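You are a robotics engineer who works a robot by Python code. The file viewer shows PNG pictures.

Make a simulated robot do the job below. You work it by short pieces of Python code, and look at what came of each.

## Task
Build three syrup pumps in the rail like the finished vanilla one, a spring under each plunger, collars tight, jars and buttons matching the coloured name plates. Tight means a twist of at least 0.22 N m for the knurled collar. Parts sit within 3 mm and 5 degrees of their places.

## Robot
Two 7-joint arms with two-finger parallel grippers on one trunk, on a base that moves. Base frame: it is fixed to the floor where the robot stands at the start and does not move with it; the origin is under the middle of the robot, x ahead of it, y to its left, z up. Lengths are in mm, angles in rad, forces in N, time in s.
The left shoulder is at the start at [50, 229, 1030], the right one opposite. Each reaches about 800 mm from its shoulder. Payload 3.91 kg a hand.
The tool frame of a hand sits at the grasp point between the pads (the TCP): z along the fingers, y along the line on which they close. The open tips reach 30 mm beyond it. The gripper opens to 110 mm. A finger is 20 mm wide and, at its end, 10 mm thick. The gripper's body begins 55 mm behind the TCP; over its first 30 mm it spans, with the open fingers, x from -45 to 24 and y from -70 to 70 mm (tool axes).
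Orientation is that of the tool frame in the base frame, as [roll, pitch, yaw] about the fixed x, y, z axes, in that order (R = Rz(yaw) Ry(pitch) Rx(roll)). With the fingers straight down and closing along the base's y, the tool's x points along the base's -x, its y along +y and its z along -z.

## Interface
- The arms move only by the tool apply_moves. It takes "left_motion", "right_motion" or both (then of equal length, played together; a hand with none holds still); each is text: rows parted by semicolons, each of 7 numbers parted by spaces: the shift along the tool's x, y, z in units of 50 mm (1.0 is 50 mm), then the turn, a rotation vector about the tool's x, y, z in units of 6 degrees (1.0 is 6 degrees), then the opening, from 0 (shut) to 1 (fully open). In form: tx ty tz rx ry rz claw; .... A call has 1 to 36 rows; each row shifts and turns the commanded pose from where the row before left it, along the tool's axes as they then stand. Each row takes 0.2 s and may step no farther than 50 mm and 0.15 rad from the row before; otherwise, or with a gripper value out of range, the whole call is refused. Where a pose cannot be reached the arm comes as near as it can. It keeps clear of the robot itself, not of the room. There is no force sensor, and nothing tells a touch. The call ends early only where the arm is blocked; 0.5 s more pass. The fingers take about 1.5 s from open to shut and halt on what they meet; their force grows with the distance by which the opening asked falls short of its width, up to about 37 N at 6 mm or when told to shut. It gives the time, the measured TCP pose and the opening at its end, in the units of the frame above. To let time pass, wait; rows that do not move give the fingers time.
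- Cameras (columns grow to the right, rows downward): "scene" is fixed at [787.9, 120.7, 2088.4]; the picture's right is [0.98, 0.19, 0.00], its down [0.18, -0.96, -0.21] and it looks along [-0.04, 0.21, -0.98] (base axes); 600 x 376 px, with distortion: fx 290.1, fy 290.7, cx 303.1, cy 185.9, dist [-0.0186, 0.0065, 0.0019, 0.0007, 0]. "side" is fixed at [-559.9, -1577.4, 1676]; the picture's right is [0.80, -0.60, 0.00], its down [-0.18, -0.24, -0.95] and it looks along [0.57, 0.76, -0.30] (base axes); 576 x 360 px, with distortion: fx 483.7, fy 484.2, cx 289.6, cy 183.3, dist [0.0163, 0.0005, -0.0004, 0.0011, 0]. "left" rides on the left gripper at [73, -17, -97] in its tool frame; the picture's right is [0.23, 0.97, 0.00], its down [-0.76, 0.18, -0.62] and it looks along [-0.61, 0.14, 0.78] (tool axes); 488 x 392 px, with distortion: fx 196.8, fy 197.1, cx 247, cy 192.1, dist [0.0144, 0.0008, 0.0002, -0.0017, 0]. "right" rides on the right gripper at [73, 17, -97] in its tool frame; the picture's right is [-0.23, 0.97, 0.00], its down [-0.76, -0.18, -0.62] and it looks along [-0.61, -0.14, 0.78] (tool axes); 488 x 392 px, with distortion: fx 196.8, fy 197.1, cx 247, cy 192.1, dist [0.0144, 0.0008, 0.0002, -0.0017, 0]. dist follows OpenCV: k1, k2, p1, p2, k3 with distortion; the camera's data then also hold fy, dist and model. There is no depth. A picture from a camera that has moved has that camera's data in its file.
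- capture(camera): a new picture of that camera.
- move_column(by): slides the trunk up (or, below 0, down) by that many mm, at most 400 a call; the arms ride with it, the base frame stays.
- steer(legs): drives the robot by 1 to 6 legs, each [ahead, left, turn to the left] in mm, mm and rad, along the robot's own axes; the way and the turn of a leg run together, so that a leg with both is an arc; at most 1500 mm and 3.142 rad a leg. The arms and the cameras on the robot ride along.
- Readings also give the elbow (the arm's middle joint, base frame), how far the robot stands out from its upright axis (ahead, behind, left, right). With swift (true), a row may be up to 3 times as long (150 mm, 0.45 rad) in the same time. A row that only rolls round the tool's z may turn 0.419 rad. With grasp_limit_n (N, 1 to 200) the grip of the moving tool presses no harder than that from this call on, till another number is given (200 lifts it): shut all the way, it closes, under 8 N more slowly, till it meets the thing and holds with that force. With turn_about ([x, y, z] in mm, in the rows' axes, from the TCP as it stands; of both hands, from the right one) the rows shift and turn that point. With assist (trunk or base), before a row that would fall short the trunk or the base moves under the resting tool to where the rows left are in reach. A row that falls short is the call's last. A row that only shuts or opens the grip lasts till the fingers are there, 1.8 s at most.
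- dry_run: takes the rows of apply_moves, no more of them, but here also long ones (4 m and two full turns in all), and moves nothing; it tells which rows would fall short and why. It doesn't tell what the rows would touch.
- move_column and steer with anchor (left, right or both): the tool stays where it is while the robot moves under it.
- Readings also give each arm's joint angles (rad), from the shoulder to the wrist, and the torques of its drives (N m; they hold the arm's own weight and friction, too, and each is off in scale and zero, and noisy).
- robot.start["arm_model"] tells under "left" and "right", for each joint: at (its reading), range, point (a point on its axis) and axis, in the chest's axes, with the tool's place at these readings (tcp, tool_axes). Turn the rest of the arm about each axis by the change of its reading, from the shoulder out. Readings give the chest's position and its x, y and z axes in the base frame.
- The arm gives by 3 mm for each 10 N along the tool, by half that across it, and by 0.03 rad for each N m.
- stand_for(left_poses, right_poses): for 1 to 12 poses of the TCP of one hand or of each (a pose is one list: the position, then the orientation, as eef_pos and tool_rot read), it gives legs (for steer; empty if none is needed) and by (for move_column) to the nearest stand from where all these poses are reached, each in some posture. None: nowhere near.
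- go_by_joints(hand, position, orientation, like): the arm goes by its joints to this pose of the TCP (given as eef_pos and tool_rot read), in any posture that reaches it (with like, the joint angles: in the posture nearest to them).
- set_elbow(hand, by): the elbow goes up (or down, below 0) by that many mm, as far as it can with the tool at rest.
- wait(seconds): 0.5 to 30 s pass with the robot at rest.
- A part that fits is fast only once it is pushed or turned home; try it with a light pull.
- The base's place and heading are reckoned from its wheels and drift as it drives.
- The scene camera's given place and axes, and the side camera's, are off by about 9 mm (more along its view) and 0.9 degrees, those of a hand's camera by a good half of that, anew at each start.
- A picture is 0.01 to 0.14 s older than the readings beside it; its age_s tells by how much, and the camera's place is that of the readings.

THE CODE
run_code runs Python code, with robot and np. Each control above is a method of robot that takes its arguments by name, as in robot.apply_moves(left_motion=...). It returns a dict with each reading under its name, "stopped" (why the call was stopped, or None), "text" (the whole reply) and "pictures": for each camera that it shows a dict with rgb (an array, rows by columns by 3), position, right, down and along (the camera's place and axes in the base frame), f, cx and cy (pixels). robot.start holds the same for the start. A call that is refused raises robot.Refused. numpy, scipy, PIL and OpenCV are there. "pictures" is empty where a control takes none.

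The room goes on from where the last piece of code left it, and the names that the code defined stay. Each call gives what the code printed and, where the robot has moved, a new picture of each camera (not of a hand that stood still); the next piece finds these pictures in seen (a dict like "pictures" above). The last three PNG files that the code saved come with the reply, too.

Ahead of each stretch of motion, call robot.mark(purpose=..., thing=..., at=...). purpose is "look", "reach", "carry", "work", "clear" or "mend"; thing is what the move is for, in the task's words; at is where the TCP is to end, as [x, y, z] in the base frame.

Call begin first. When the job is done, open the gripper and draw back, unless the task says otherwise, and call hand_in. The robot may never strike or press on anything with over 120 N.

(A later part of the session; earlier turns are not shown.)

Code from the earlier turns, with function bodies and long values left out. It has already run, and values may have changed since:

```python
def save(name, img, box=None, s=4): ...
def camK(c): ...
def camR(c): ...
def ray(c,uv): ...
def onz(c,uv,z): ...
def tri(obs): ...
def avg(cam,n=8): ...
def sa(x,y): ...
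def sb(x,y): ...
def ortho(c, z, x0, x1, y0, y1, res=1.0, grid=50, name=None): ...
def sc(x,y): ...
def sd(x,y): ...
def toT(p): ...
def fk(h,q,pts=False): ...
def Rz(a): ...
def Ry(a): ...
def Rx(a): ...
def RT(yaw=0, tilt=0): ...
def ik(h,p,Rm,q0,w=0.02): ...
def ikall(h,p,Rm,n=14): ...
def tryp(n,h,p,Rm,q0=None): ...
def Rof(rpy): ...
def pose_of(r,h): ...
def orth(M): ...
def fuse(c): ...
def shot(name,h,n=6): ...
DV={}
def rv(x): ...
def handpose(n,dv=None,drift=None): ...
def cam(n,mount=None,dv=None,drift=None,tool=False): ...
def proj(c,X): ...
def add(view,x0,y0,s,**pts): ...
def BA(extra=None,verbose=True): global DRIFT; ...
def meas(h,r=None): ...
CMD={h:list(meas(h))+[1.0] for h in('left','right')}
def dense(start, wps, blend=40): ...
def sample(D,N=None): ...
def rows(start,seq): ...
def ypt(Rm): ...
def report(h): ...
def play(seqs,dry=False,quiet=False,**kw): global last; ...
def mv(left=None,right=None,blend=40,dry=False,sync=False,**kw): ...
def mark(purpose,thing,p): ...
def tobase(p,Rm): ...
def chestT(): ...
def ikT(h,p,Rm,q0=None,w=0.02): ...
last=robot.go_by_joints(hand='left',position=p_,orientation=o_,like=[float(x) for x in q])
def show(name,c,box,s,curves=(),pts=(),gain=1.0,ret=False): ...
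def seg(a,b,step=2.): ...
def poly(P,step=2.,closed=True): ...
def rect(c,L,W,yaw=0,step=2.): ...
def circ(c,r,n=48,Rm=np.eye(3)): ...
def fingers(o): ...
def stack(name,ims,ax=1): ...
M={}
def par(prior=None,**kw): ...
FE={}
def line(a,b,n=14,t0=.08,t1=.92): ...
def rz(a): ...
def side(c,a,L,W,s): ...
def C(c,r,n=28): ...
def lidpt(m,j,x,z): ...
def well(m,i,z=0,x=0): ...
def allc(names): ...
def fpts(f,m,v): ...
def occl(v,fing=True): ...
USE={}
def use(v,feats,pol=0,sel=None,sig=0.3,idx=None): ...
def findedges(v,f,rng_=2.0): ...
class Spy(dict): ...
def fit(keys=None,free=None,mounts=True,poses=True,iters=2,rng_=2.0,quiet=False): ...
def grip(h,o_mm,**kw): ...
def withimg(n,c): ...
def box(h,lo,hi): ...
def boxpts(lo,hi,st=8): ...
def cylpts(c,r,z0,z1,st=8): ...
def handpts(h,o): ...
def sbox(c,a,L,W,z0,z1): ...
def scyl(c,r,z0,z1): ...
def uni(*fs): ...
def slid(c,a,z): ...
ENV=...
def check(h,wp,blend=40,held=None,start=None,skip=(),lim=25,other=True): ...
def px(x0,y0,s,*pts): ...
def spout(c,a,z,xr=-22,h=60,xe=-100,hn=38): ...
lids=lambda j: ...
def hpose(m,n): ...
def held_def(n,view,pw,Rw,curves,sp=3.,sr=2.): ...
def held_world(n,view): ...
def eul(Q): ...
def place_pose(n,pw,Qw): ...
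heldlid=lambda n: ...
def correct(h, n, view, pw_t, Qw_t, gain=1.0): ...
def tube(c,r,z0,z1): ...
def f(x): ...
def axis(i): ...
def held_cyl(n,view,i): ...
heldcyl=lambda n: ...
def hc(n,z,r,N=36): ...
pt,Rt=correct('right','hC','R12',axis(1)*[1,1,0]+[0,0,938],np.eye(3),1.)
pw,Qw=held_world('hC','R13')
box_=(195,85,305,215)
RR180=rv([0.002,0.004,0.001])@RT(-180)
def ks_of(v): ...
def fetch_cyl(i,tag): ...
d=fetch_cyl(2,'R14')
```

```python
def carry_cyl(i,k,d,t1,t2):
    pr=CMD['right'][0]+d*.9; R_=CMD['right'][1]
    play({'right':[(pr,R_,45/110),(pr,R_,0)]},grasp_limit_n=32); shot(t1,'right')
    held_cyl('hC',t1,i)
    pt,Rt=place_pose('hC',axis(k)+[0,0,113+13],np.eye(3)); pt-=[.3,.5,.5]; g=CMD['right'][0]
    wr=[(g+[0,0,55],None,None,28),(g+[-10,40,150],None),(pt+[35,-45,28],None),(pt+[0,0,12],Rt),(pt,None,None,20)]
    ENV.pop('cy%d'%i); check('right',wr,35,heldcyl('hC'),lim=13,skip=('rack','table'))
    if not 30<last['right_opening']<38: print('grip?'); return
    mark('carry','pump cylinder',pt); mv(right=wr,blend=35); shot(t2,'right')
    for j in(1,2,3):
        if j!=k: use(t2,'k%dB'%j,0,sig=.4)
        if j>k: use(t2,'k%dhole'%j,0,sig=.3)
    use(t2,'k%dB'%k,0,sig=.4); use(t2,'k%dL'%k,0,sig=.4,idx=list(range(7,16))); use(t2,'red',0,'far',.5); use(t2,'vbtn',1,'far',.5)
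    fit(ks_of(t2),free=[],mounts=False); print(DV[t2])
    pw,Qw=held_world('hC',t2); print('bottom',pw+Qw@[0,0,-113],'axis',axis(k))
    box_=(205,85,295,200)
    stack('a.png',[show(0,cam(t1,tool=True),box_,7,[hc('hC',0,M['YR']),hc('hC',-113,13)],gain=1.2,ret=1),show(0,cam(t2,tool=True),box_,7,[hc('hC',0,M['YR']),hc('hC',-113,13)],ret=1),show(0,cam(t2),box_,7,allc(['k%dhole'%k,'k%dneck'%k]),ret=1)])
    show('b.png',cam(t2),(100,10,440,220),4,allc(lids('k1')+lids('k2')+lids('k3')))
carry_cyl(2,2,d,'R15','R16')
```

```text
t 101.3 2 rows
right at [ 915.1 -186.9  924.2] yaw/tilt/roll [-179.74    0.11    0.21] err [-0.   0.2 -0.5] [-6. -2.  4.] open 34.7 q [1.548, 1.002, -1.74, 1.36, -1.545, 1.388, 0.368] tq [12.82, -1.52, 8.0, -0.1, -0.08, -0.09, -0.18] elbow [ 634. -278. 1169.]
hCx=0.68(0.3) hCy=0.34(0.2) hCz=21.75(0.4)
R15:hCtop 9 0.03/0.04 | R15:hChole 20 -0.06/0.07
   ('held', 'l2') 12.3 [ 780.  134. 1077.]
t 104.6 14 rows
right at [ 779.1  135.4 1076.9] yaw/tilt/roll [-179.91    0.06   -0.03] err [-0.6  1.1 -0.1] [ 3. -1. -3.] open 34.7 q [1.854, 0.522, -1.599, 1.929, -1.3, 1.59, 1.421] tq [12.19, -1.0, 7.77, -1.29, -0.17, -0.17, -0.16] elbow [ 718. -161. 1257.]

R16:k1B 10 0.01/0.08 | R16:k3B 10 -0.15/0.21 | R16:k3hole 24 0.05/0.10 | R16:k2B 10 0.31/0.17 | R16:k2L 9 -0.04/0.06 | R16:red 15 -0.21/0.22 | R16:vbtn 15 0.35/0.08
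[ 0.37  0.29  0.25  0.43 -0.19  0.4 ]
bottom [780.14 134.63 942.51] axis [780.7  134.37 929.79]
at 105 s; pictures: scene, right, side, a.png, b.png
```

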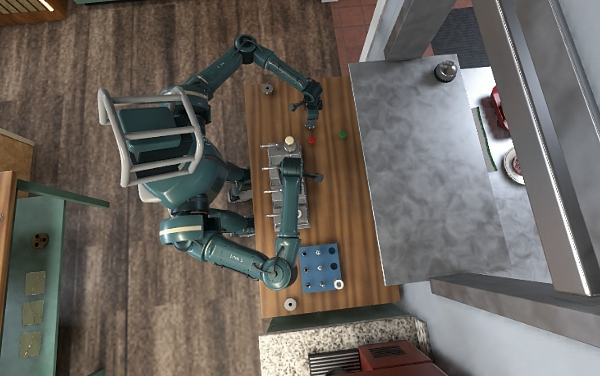

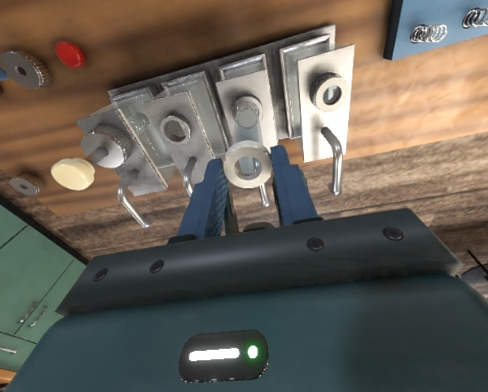

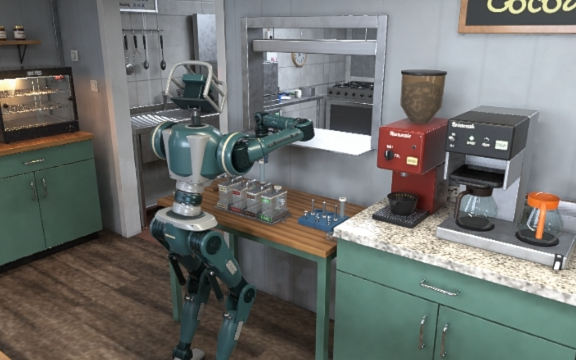

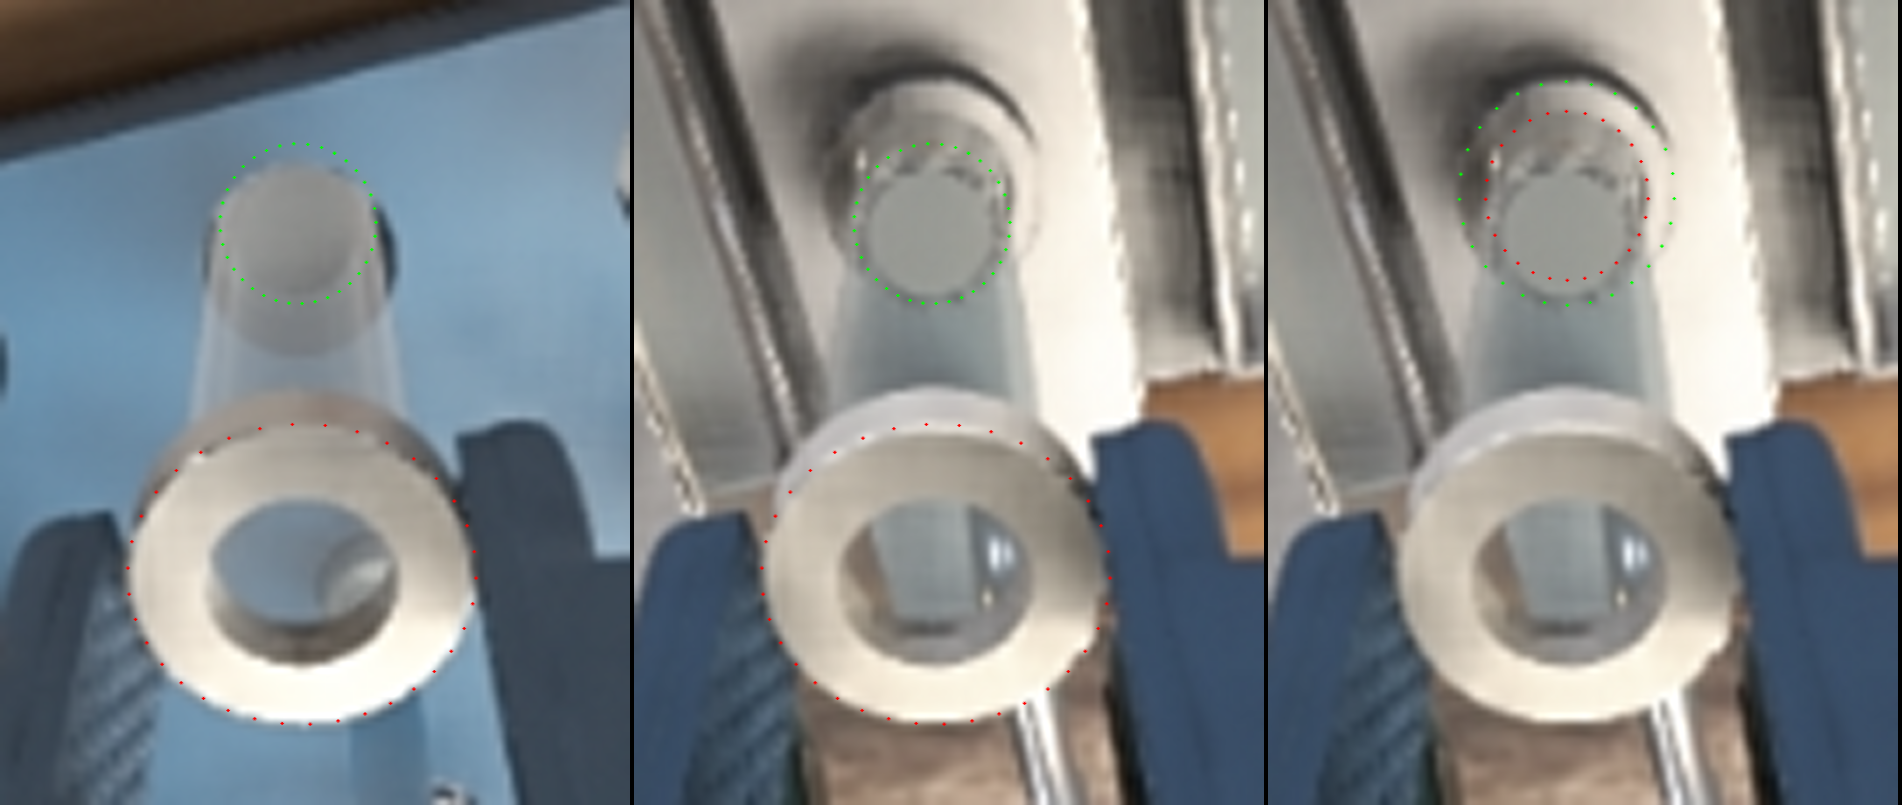

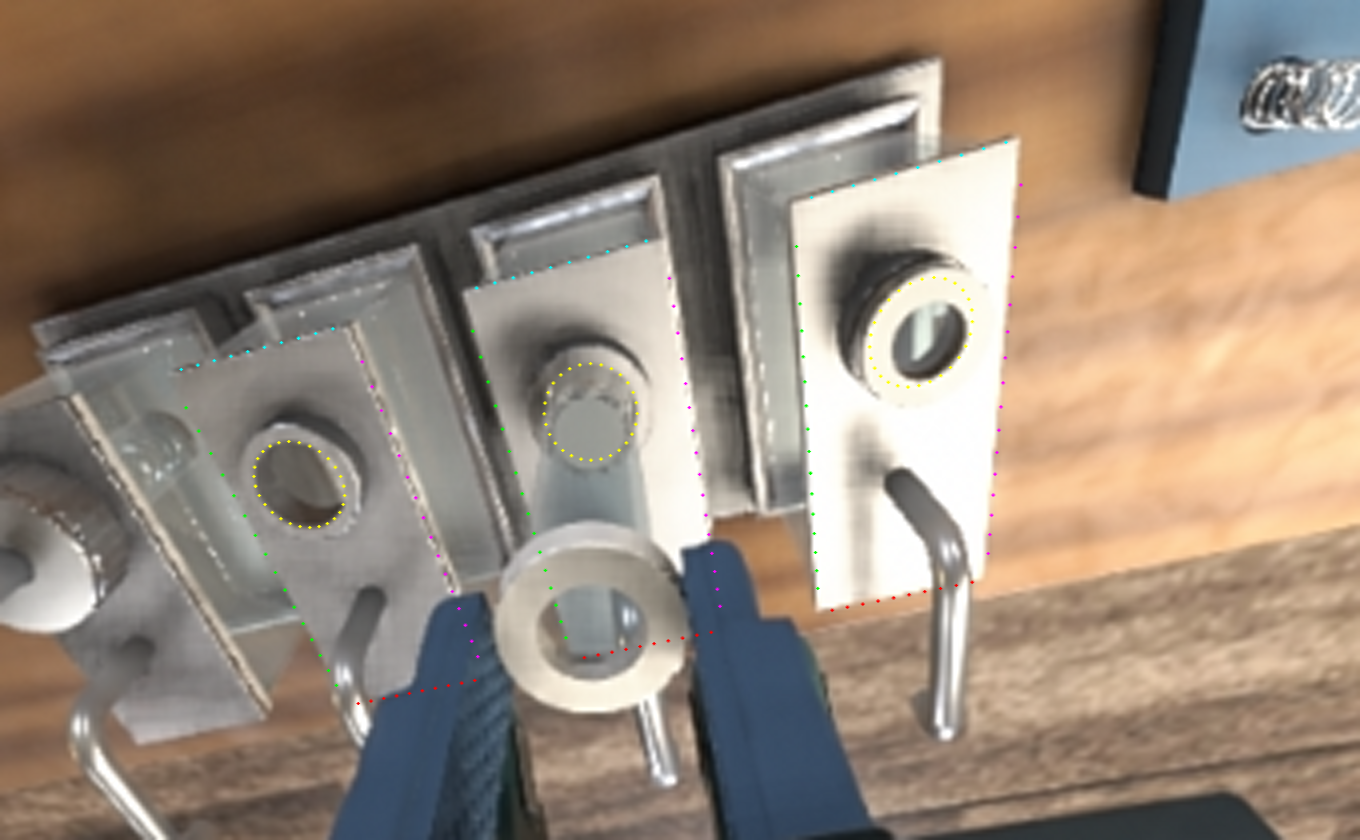

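```python
def insert_cyl(k,t2,t3,adj=(0,0,0)):
    pt,Rt=correct('right','hC',t2,axis(k)*[1,1,0]+[0,0,938.6]+adj,np.eye(3),1.)
    mark('carry','pump cylinder',pt)
    mv(right=[(pt+[0,0,111],Rt,None,8),(pt+[0,0,94],None,None,10)],blend=3)
    if meas('right')[0][2]-CMD['right'][0][2]>2.6: print('resistance'); return False
    mv(right=[(pt+[0,0,12],None,None,32),(pt,None,None,8)],blend=3); shot(t3,'right')
    pw,Qw=held_world('hC',t3); print('flange top',pw)
    ENV['c%d'%k]=scyl(axis(k),18,930,939)
    return pw[2]<941.5
ok=insert_cyl(2,'R16','R17',(.4,0,0))
show('a.png',cam('R17',tool=True),(195,85,305,215),7,[hc('hC',0,M['YR'])])
if ok:
    d=fetch_cyl(3,'R18')
    show('b.png',cam('R18'),(130,20,430,240),4,allc(['cy3','cy3hole']))
```

```text
t 105.8 4 rows
right at [ 781.6  134.8 1053.3] yaw/tilt/roll [-179.4     0.11    0.32] err [ 0.7  0.2 -0.8] [ 2. -2.  4.] open 34.7 q [1.815, 0.513, -1.628, 1.937, -1.349, 1.56, 1.422] tq [12.19, -1.08, 7.69, -1.01, -0.13, -0.16, -0.18] elbow [ 720. -157. 1245.]
t 107.2 6 rows
right at [780.6 134.3 962.1] yaw/tilt/roll [-179.46    0.11    0.32] err [-0.3 -0.3  2. ] [ 2. -2.  3.] open 34.7 q [1.656, 0.506, -1.766, 1.958, -1.559, 1.405, 1.45] tq [11.63, -1.53, 6.4, -0.79, -0.1, -0.07, -0.14] elbow [ 731. -154. 1204.]
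flange top [780.44 133.7  940.3 ]
   ('fing', 'l2') 3.7 [781. 135. 961.]
   ('fing', 'cy3') 4.3 [ 915. -253.  928.]
   ('fing', 'c2') 6.0 [781. 135. 961.]
t 111.4 15 rows
right at [ 914.  -251.7  924.9] yaw/tilt/roll [-179.91    0.23    0.21] err [-1.2  1.6  0.3] [-6. -0.  1.] open 47.9 q [1.539, 1.047, -1.756, 1.208, -1.511, 1.372, 0.171] tq [12.88, -0.54, 6.86, -0.08, -0.09, -0.11, -0.09] elbow [ 620. -281. 1174.]


offset [ 0.99  0.82 -0.44] [-179.85    0.2     0.14]
at 111 s; pictures: scene, right, side, a.png, b.png
```

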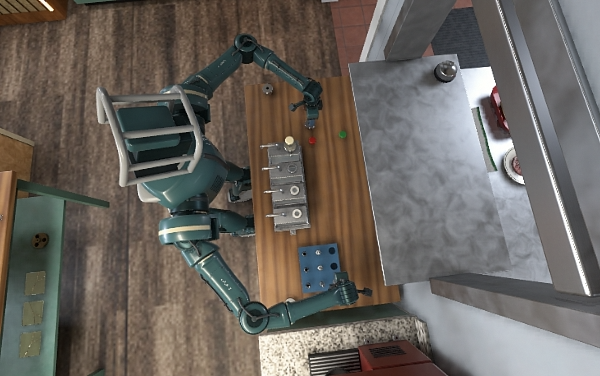

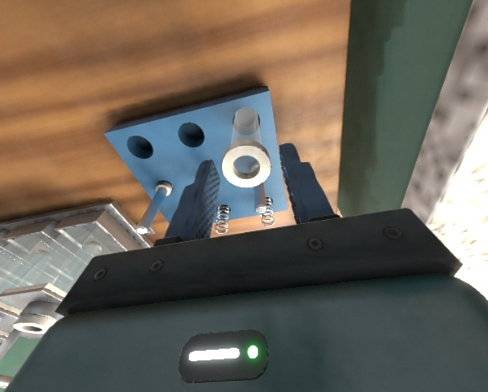

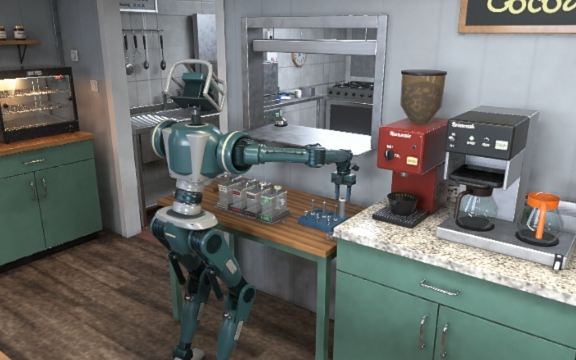

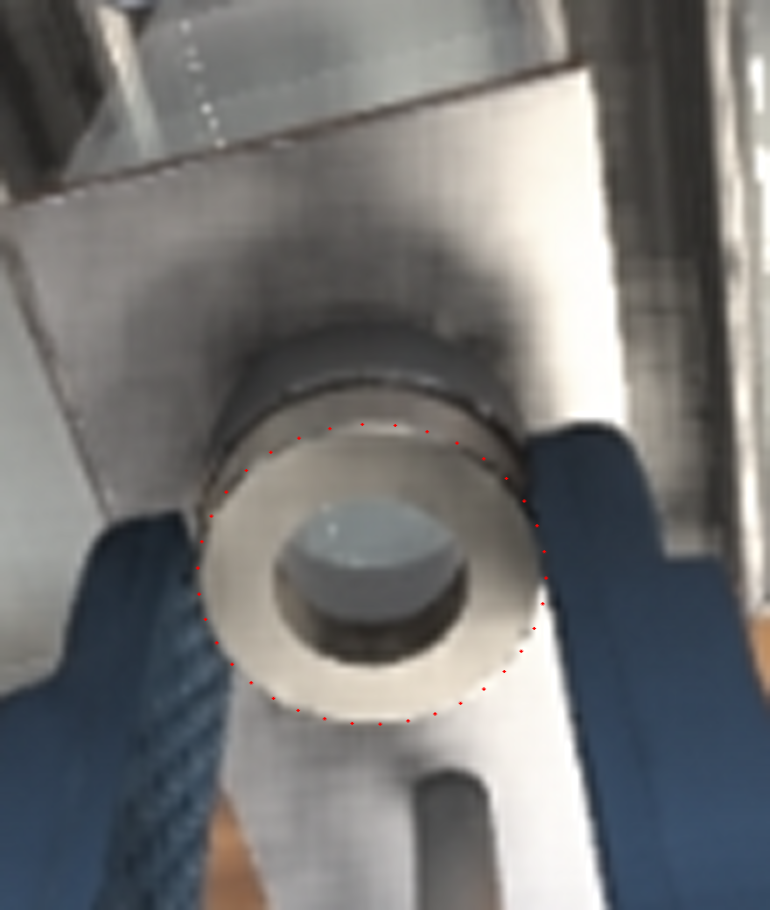

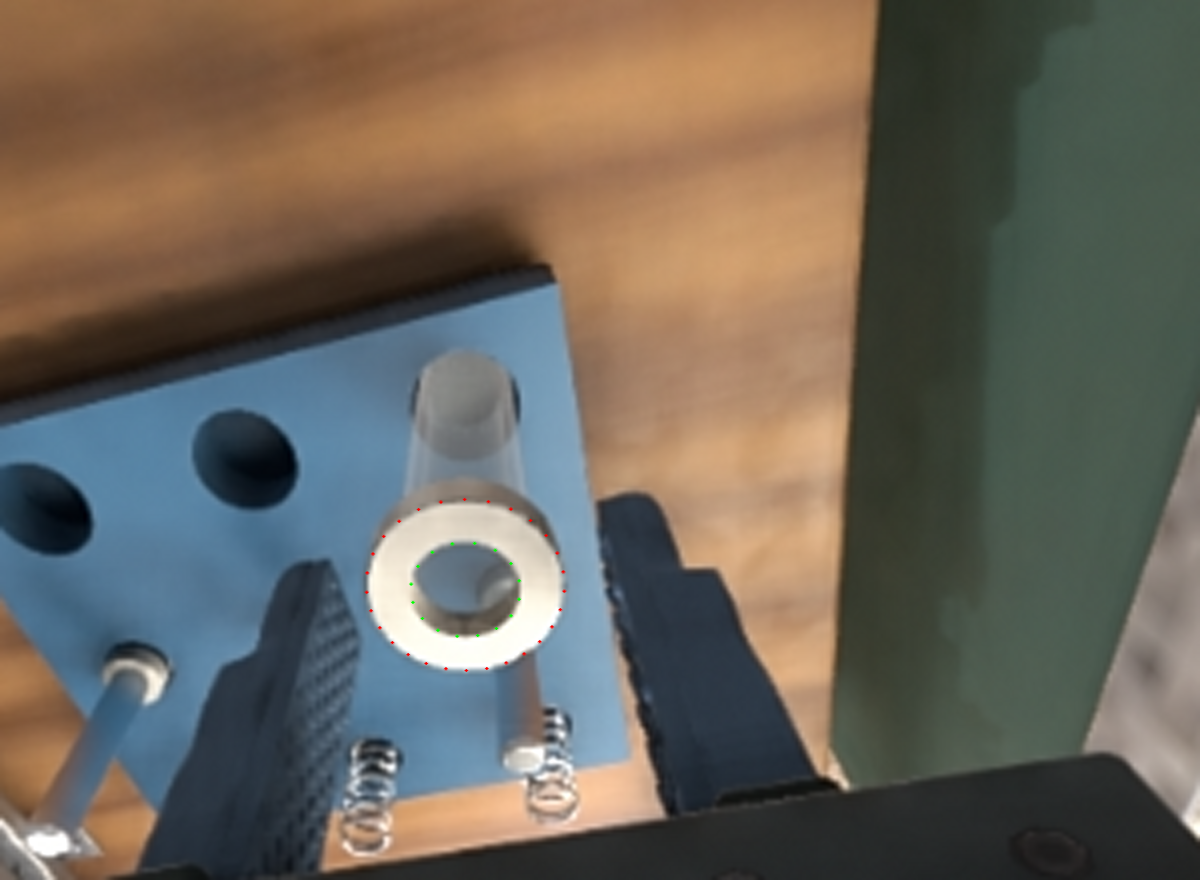

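```python
carry_cyl(3,3,d,'R19','R20')
```

```text
t 112.4 2 rows
right at [ 916.9 -251.9  924.9] yaw/tilt/roll [-179.91    0.11    0.26] err [0.7 0.6 0.7] [-7. -2.  1.] open 35.0 q [1.539, 1.044, -1.754, 1.204, -1.511, 1.372, 0.171] tq [12.71, -0.24, 7.3, -0.35, -0.04, -0.02, -0.08] elbow [ 624. -282. 1175.]
hCx=-0.08(0.3) hCy=0.18(0.2) hCz=22.59(0.4)
R19:hCtop 9 0.04/0.05 | R19:hChole 20 -0.11/0.07
   ('held', 'l3') 12.2 [ 780.  230. 1078.]
t 116.5 18 rows
right at [ 778.6  230.  1077. ] yaw/tilt/roll [-179.97    0.23    0.09] err [-0.9 -0.4 -0.8] [ 2.  1. -1.] open 35.0 q [1.873, 0.209, -1.628, 1.716, -1.274, 1.539, 1.506] tq [12.88, 0.21, 7.86, -1.95, -0.16, -0.11, -0.14] elbow [ 741.  -69. 1271.]

R20:k1B 10 -0.08/0.06 | R20:k2B 10 -0.07/0.05 | R20:k3B 10 0.45/0.09 | R20:k3L 9 0.18/0.15 | R20:red 15 -0.10/0.14 | R20:vbtn 16 0.21/0.15
[ 0.24  0.5   0.11  0.31 -0.15 -0.3 ]
bottom [778.21 230.22 941.73] axis [779.7  230.69 929.7 ]
at 116 s; pictures: scene, right, side, a.png, b.png
```

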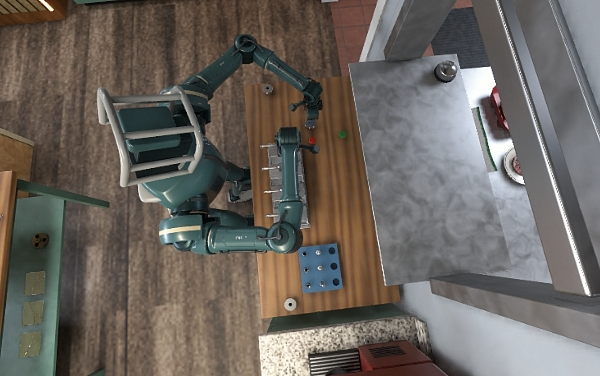

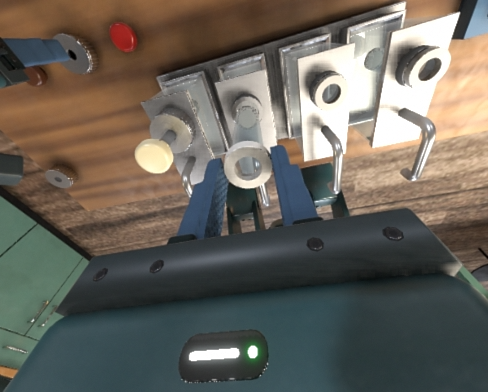

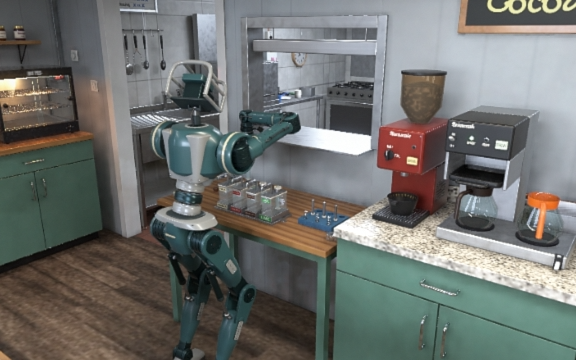

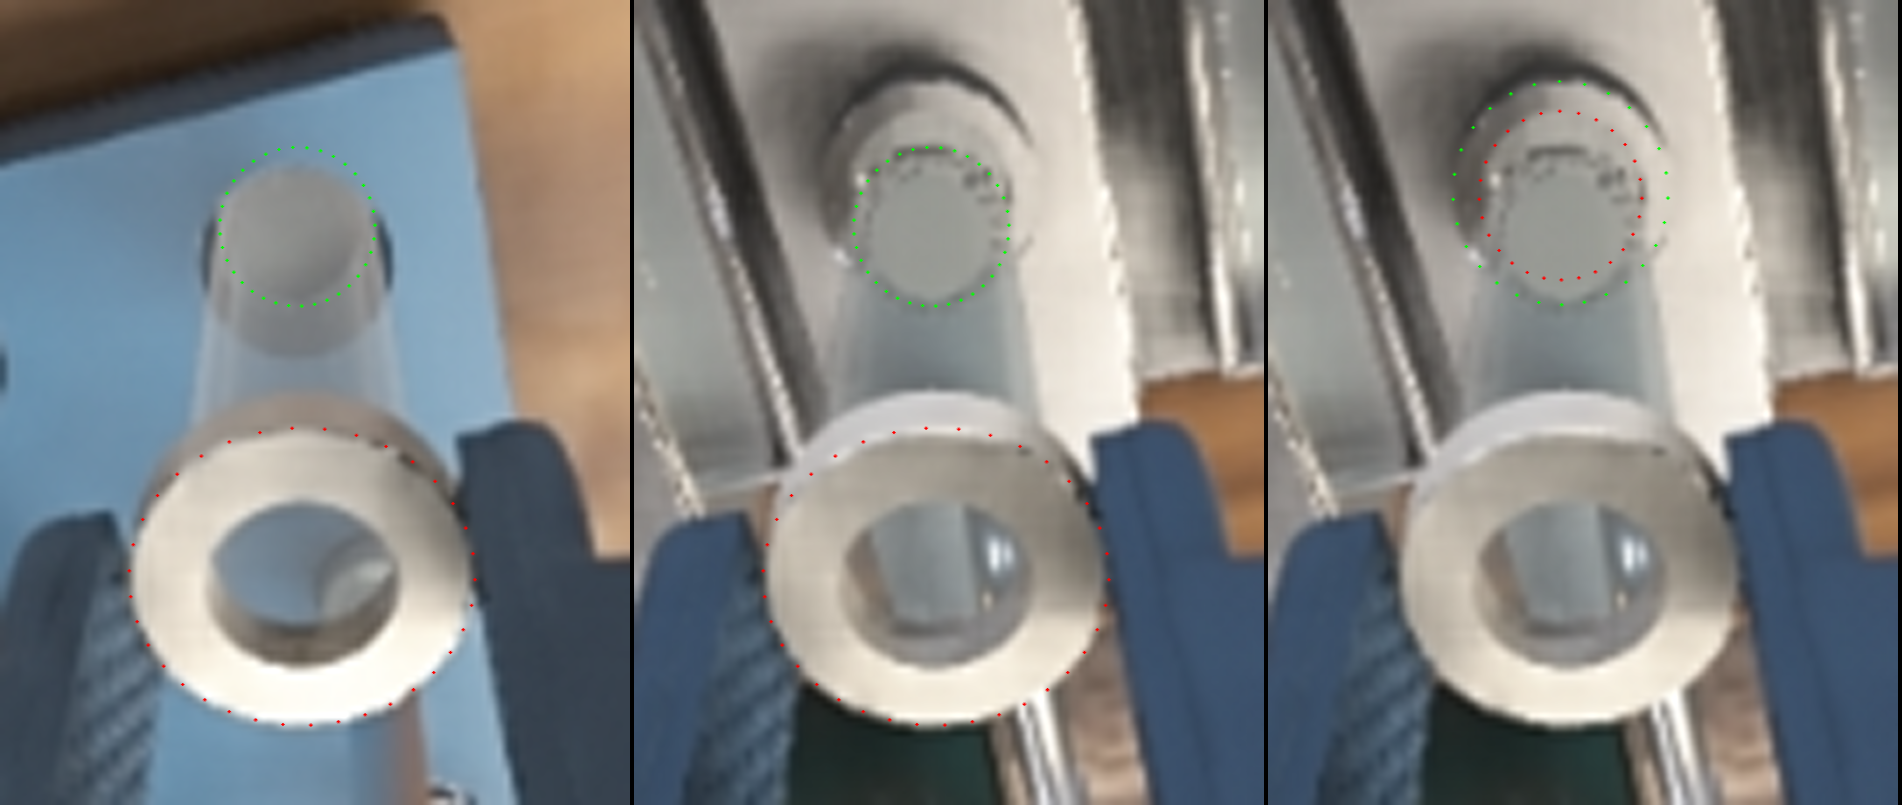

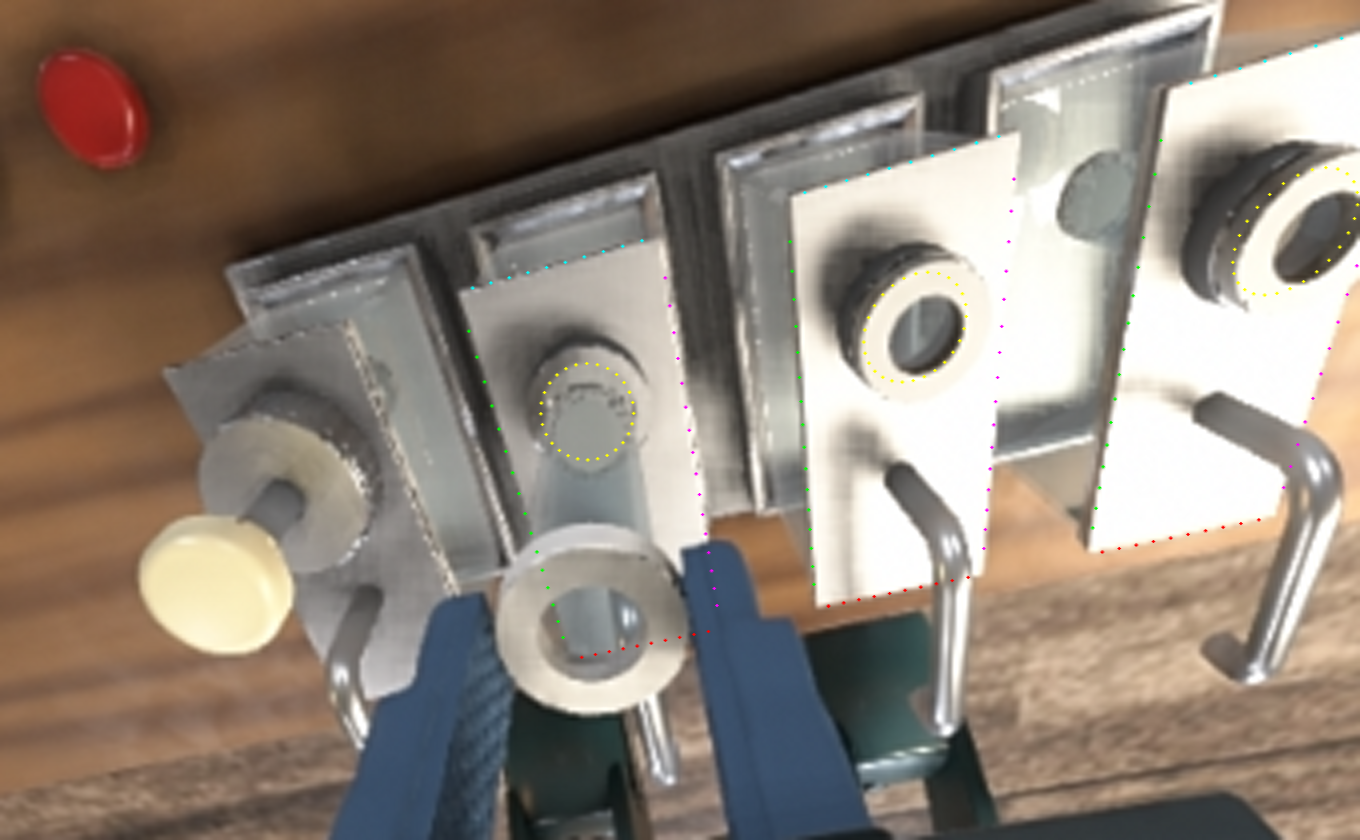

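```python
ok=insert_cyl(3,'R20','R21',(0,-.4,0)); print(ok)
def sproj(i): return np.array([M['cy%d_u'%i]-118,M['cy%d_v'%i]-.8]),np.array([M['cy%d_u'%i]-60,M['cy%d_v'%i]-.4])
cur=[]
for i in(1,2,3):
    s_,p_=sproj(i); cur+=[circ((*s_,806),10,24),circ((*s_,852),8.5,24),circ((*p_,806),10.5,24),circ((*p_,890),5.5,24),circ((*p_,815),9,24)]
stack('a.png',[show(0,cam('R3'),(350,20,488,210),5,cur,ret=1),show(0,cam('L12'),(355,25,488,160),6,cur,ret=1)])
stack('b.png',[show(0,cam('R10'),(240,130,420,235),6,cur,ret=1),show(0,cam('L25'),(0,95,100,200),6,cur,ret=1)])
```

```text
t 117.5 4 rows
right at [ 780.8  230.6 1054.6] yaw/tilt/roll [-179.97    0.11    0.09] err [-0.2 -0.2 -1.1] [ 4. -0. -2.] open 35.0 q [1.84, 0.208, -1.658, 1.724, -1.312, 1.504, 1.513] tq [13.24, -0.2, 7.78, -1.59, -0.11, -0.14, -0.1] elbow [ 747.  -65. 1261.]
t 119.0 6 rows
right at [781.7 230.7 962.4] yaw/tilt/roll [-179.97    0.11    0.21] err [ 0.7 -0.1  0.7] [ 2. -0. -2.] open 35.0 q [1.689, 0.192, -1.789, 1.738, -1.485, 1.363, 1.541] tq [12.4, -1.64, 6.82, -1.07, -0.22, -0.15, -0.21] elbow [ 754.  -64. 1213.]
flange top [781.35 229.36 940.15]
True
at 119 s; pictures: scene, right, side, a.png, b.png
```

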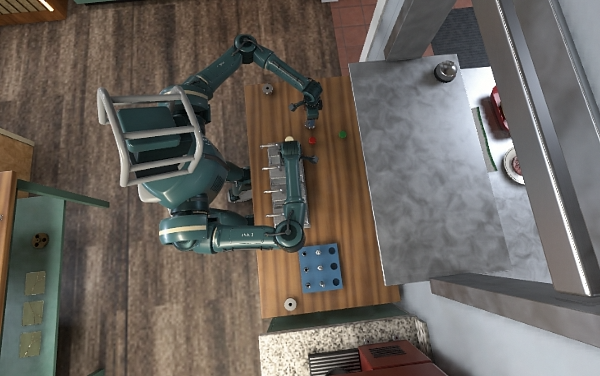

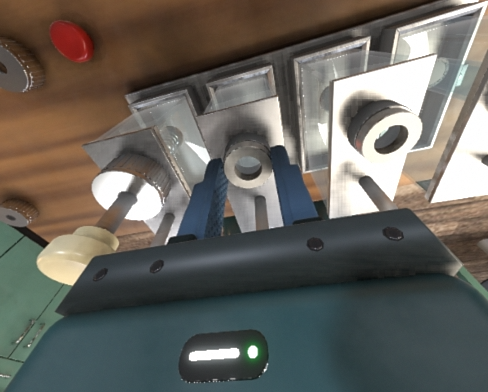

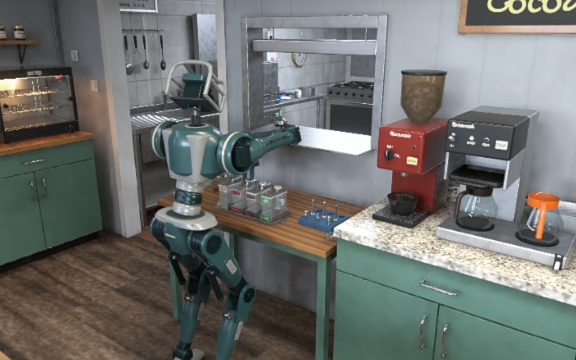

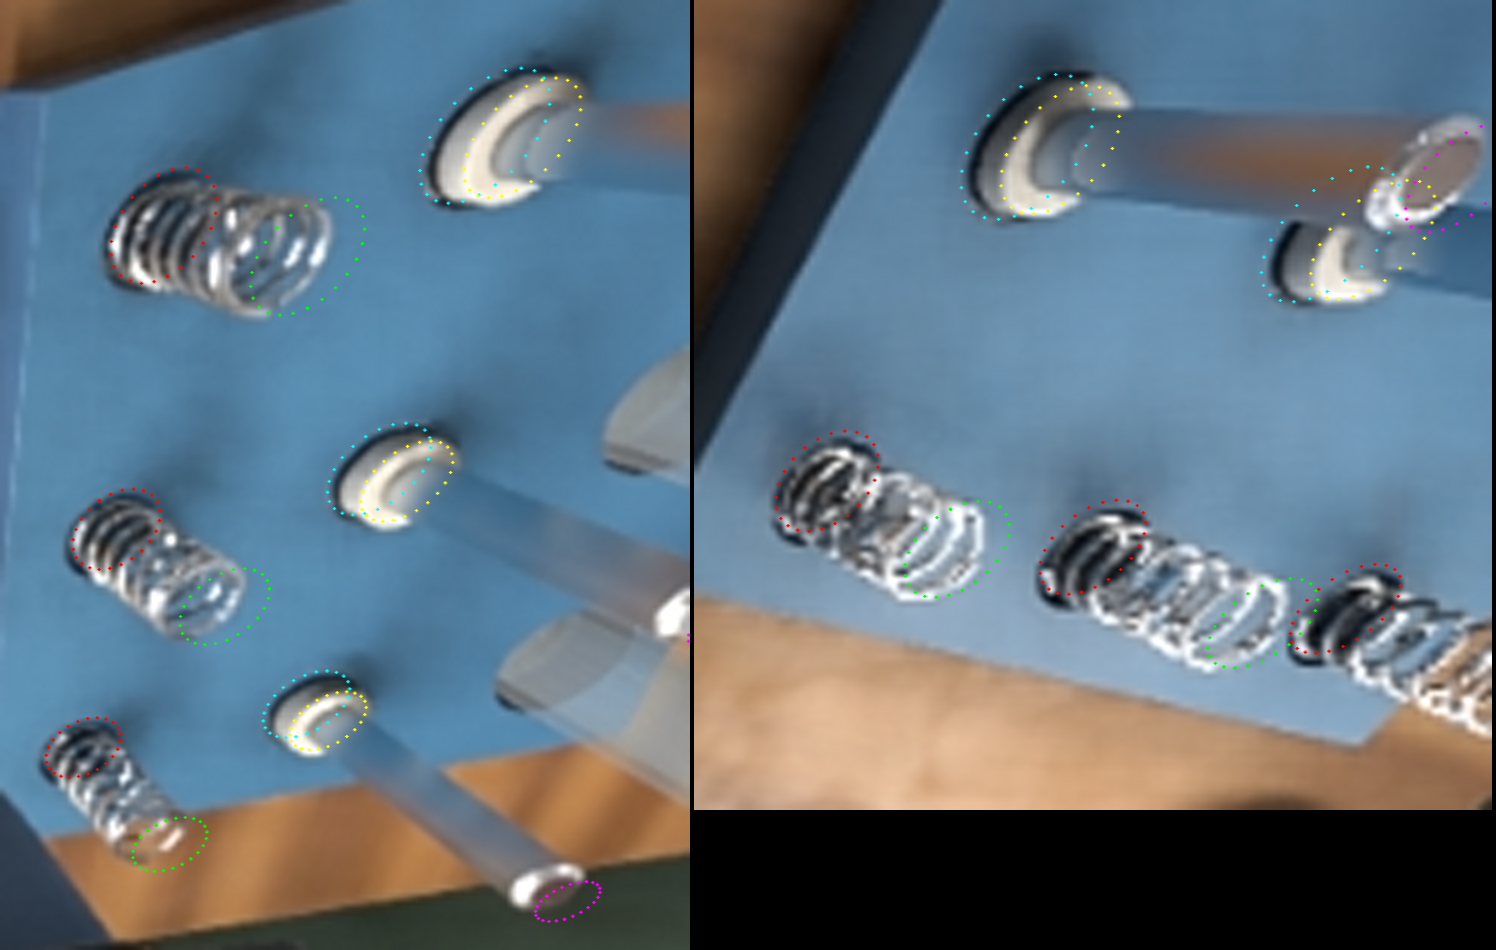

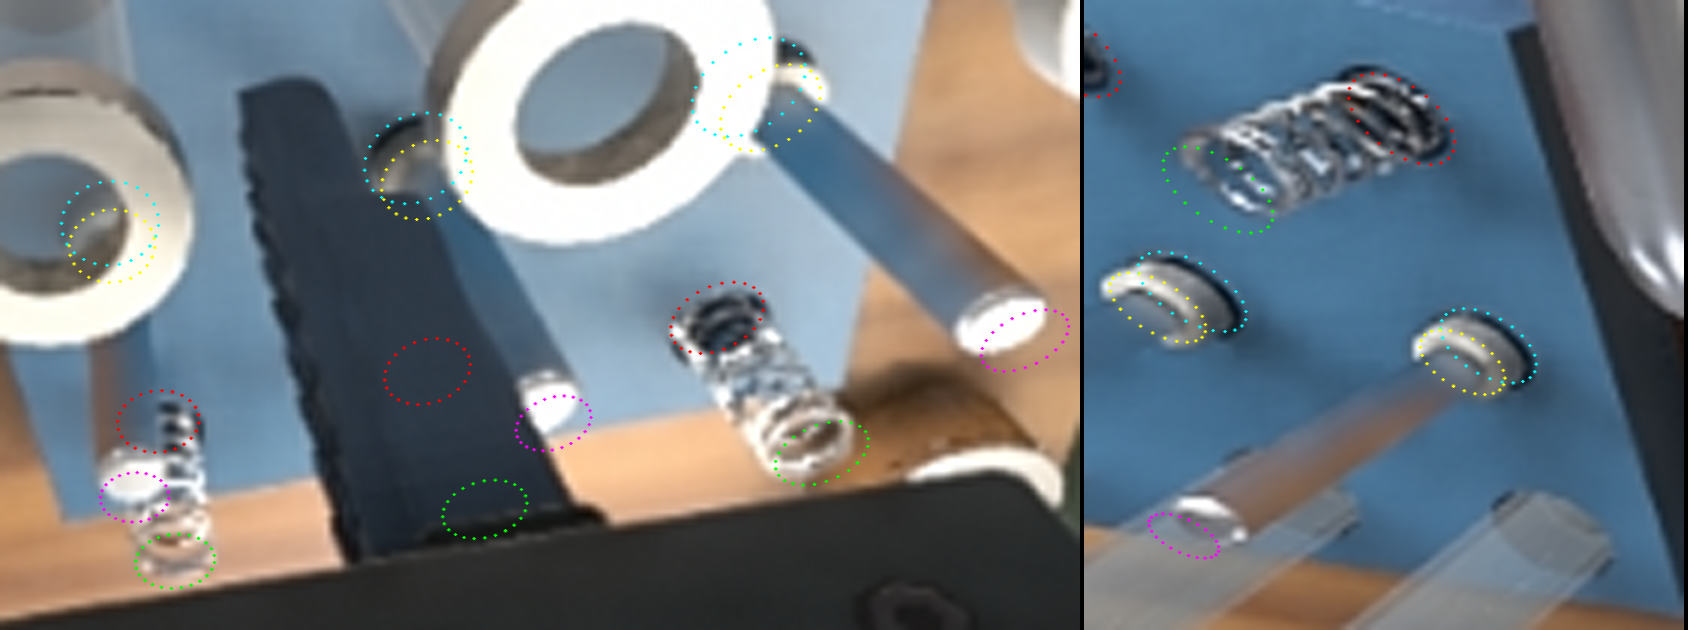

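```python
par(3,K_u=915.1,K_v=-186.9,K_a=.39,KP=65.04,RH=14.5); par(KZ=806); par(3,PZ=886.5,PR=5.5)
def rk(m,i,x,z): return np.array([m['K_u'],m['K_v'],z])+rz(m['K_a'])@[x,-(i-2)*m['KP'],0]
for i in(1,2,3):
    FE['rh%d'%i]=lambda m,i=i:C(rk(m,i,0,m['KZ']),m['RH'])
    FE['pt%d'%i]=lambda m,i=i:C(rk(m,i,-60,m['PZ']),m['PR'],16)
par(3,Kb=26,Kf=146,Kw=96)
for s in'FLBR': FE['rk'+s]=lambda m,s=s: side(rk(m,2,(m['Kb']-m['Kf'])/2,m['KZ']),m['K_a'],m['Kb']+m['Kf'],2*m['Kw'],s)
use('R14','rh1',-1); use('R18','rh1 rh2',-1)
for v in('R9','R10','R14','R18'): use(v,'rkB',1,sig=.4)
use('R9','rkL rkR',0,sig=.4); use('R14','rkL',0,sig=.4,idx=list(range(9,16))); use('R18','rkR',0,sig=.4); use('R3','rkF',1,sig=.6); use('L12','rkF',0,sig=.5); use('R1','rkF rkR',0,sig=.5)
for v in('R9','R10'): use(v,'pt3',1,'far',.4)
use('R9','pt1',1,'far',.4); use('R18','pt1 pt3',1,'far',.4); use('R3','pt3',1,'far',.5); use('L12','pt1',1,'far',.5); use('R1','pt1 pt2 pt3',1,'far',.5)
fit([k for k in USE if k[1][:2] in('rh','rk','pt')],mounts=False,poses=False,rng_=3,iters=3)
for i in(1,2,3): ENV['sp%d'%i]=scyl(rk(M,i,-120,0),9,800,848); ENV['pl%d'%i]=scyl(rk(M,i,-60,0),5.5,800,887)
def spr(i,zs=(806,847)): return [circ(rk(M,i,-120,z),8.7,24) for z in zs]
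def fetch_spring(i,tag,o0):
    p=CMD['right'][0].copy(); R0_=CMD['right'][1]
    g=rk(M,i,-120,864)-[-.3,.3,.5]
    wr=[(p+[0,0,30],None),(p+[35,-45,50],None),((815,-70,985),RR180,32),(g+[0,4,75],None),(g+[0,0,25],None),(g,None,None,18)]
    if p[1]<60: wr=[(p+[0,0,25],None),((795,-45,990),RR180,32)]+wr[3:]
    check('right',wr,30,start=[p,R0_,o0/110],lim=10)
    mark('clear','pump parts',wr[0][0])
    play({'right':[(p+[0,0,1],R0_,o0/110.)]*2},quiet=True)
    mark('reach','spring',g)
    mv(right=wr,blend=30); shot(tag,'right')
    use(tag,'rh1 rh2 rh3',-1); use(tag,'rkF',0,sig=.5); use(tag,'rkL' if i==1 else 'rkR',0,sig=.5)
    fit(ks_of(tag),free=[],mounts=False)
    hp,hR=handpose(tag); d=rk(M,i,-120,864)-hp; print('offset',d,ypt(hR))
    return d
d=fetch_spring(1,'R22',48)
show('a.png',cam('R22'),(130,0,430,240),5,allc(['rkF','rkL','pt1','pt2'])+spr(1)+spr(2))
```

```text
KP=64.90(0.1) KZ=807.99(0.3) K_a=0.43(0.1) K_u=915.10(0.1) K_v=-186.91(0.1) Kb=24.91(0.2) Kf=145.14(0.3) Kw=94.85(0.2) PR=5.16(0.2) PZ=885.91(0.3) RH=14.74(0.1)
R14:rh1 28 -0.00/0.08 | R18:rh1 28 0.01/0.10 | R18:rh2 28 -0.01/0.06 | R9:rkB 10 -0.09/0.04 | R10:rkB 10 0.01/0.03 | R14:rkB 10 0.10/0.04 | R18:rkB 10 -0.05/0.03 | R9:rkL 12 -0.03/0.07 | R9:rkR 12 0.06/0.05 | R14:rkL 7 -0.04/0.02 | R18:rkR 5 -0.03/0.06 | R3:rkF 6 -0.16/0.14 | L12:rkF 10 0.33/0.08 | R1:rkF 10 -0.56/0.22 | R1:rkR 15 -0.08/0.07 | R9:pt3 8 -0.03/0.07 | R10:pt3 8 -0.07/0.10 | R9:pt1 8 -0.07/0.23 | R18:pt1 9 0.32/0.29 | R18:pt3 8 0.33/0.14 | R3:pt3 9 -0.43/0.17 | L12:pt1 3 0.03/0.12 | R1:pt1 9 -0.18/0.07 | R1:pt2 4 -0.31/0.14 | R1:pt3 7 -0.22/0.20
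   ('fing', 'l3') 4.2 [781. 231. 962.]
   ('fing', 'c3') 6.0 [781. 231. 962.]
   ('fing', 'sp1') 6.8 [ 795. -123.  865.]
t 123.0 14 rows
right at [ 794.6 -123.1  864.1] yaw/tilt/roll [-179.86   -0.      0.15] err [-0.3  0.1  0.6] [-5. -4.  2.] open 32.0 q [1.538, 1.178, -1.963, 1.913, -1.735, 1.178, 0.785] tq [9.62, -1.36, 7.56, 0.76, -0.07, -0.18, -0.2] elbow [ 587. -306. 1170.]

R22:rkF 7 0.15/0.14 | R22:rkL 10 -0.05/0.08
offset [-0.39  0.38 -0.9 ] [-179.88    0.05    0.09]
at 123 s; pictures: scene, right, side, a.png
```

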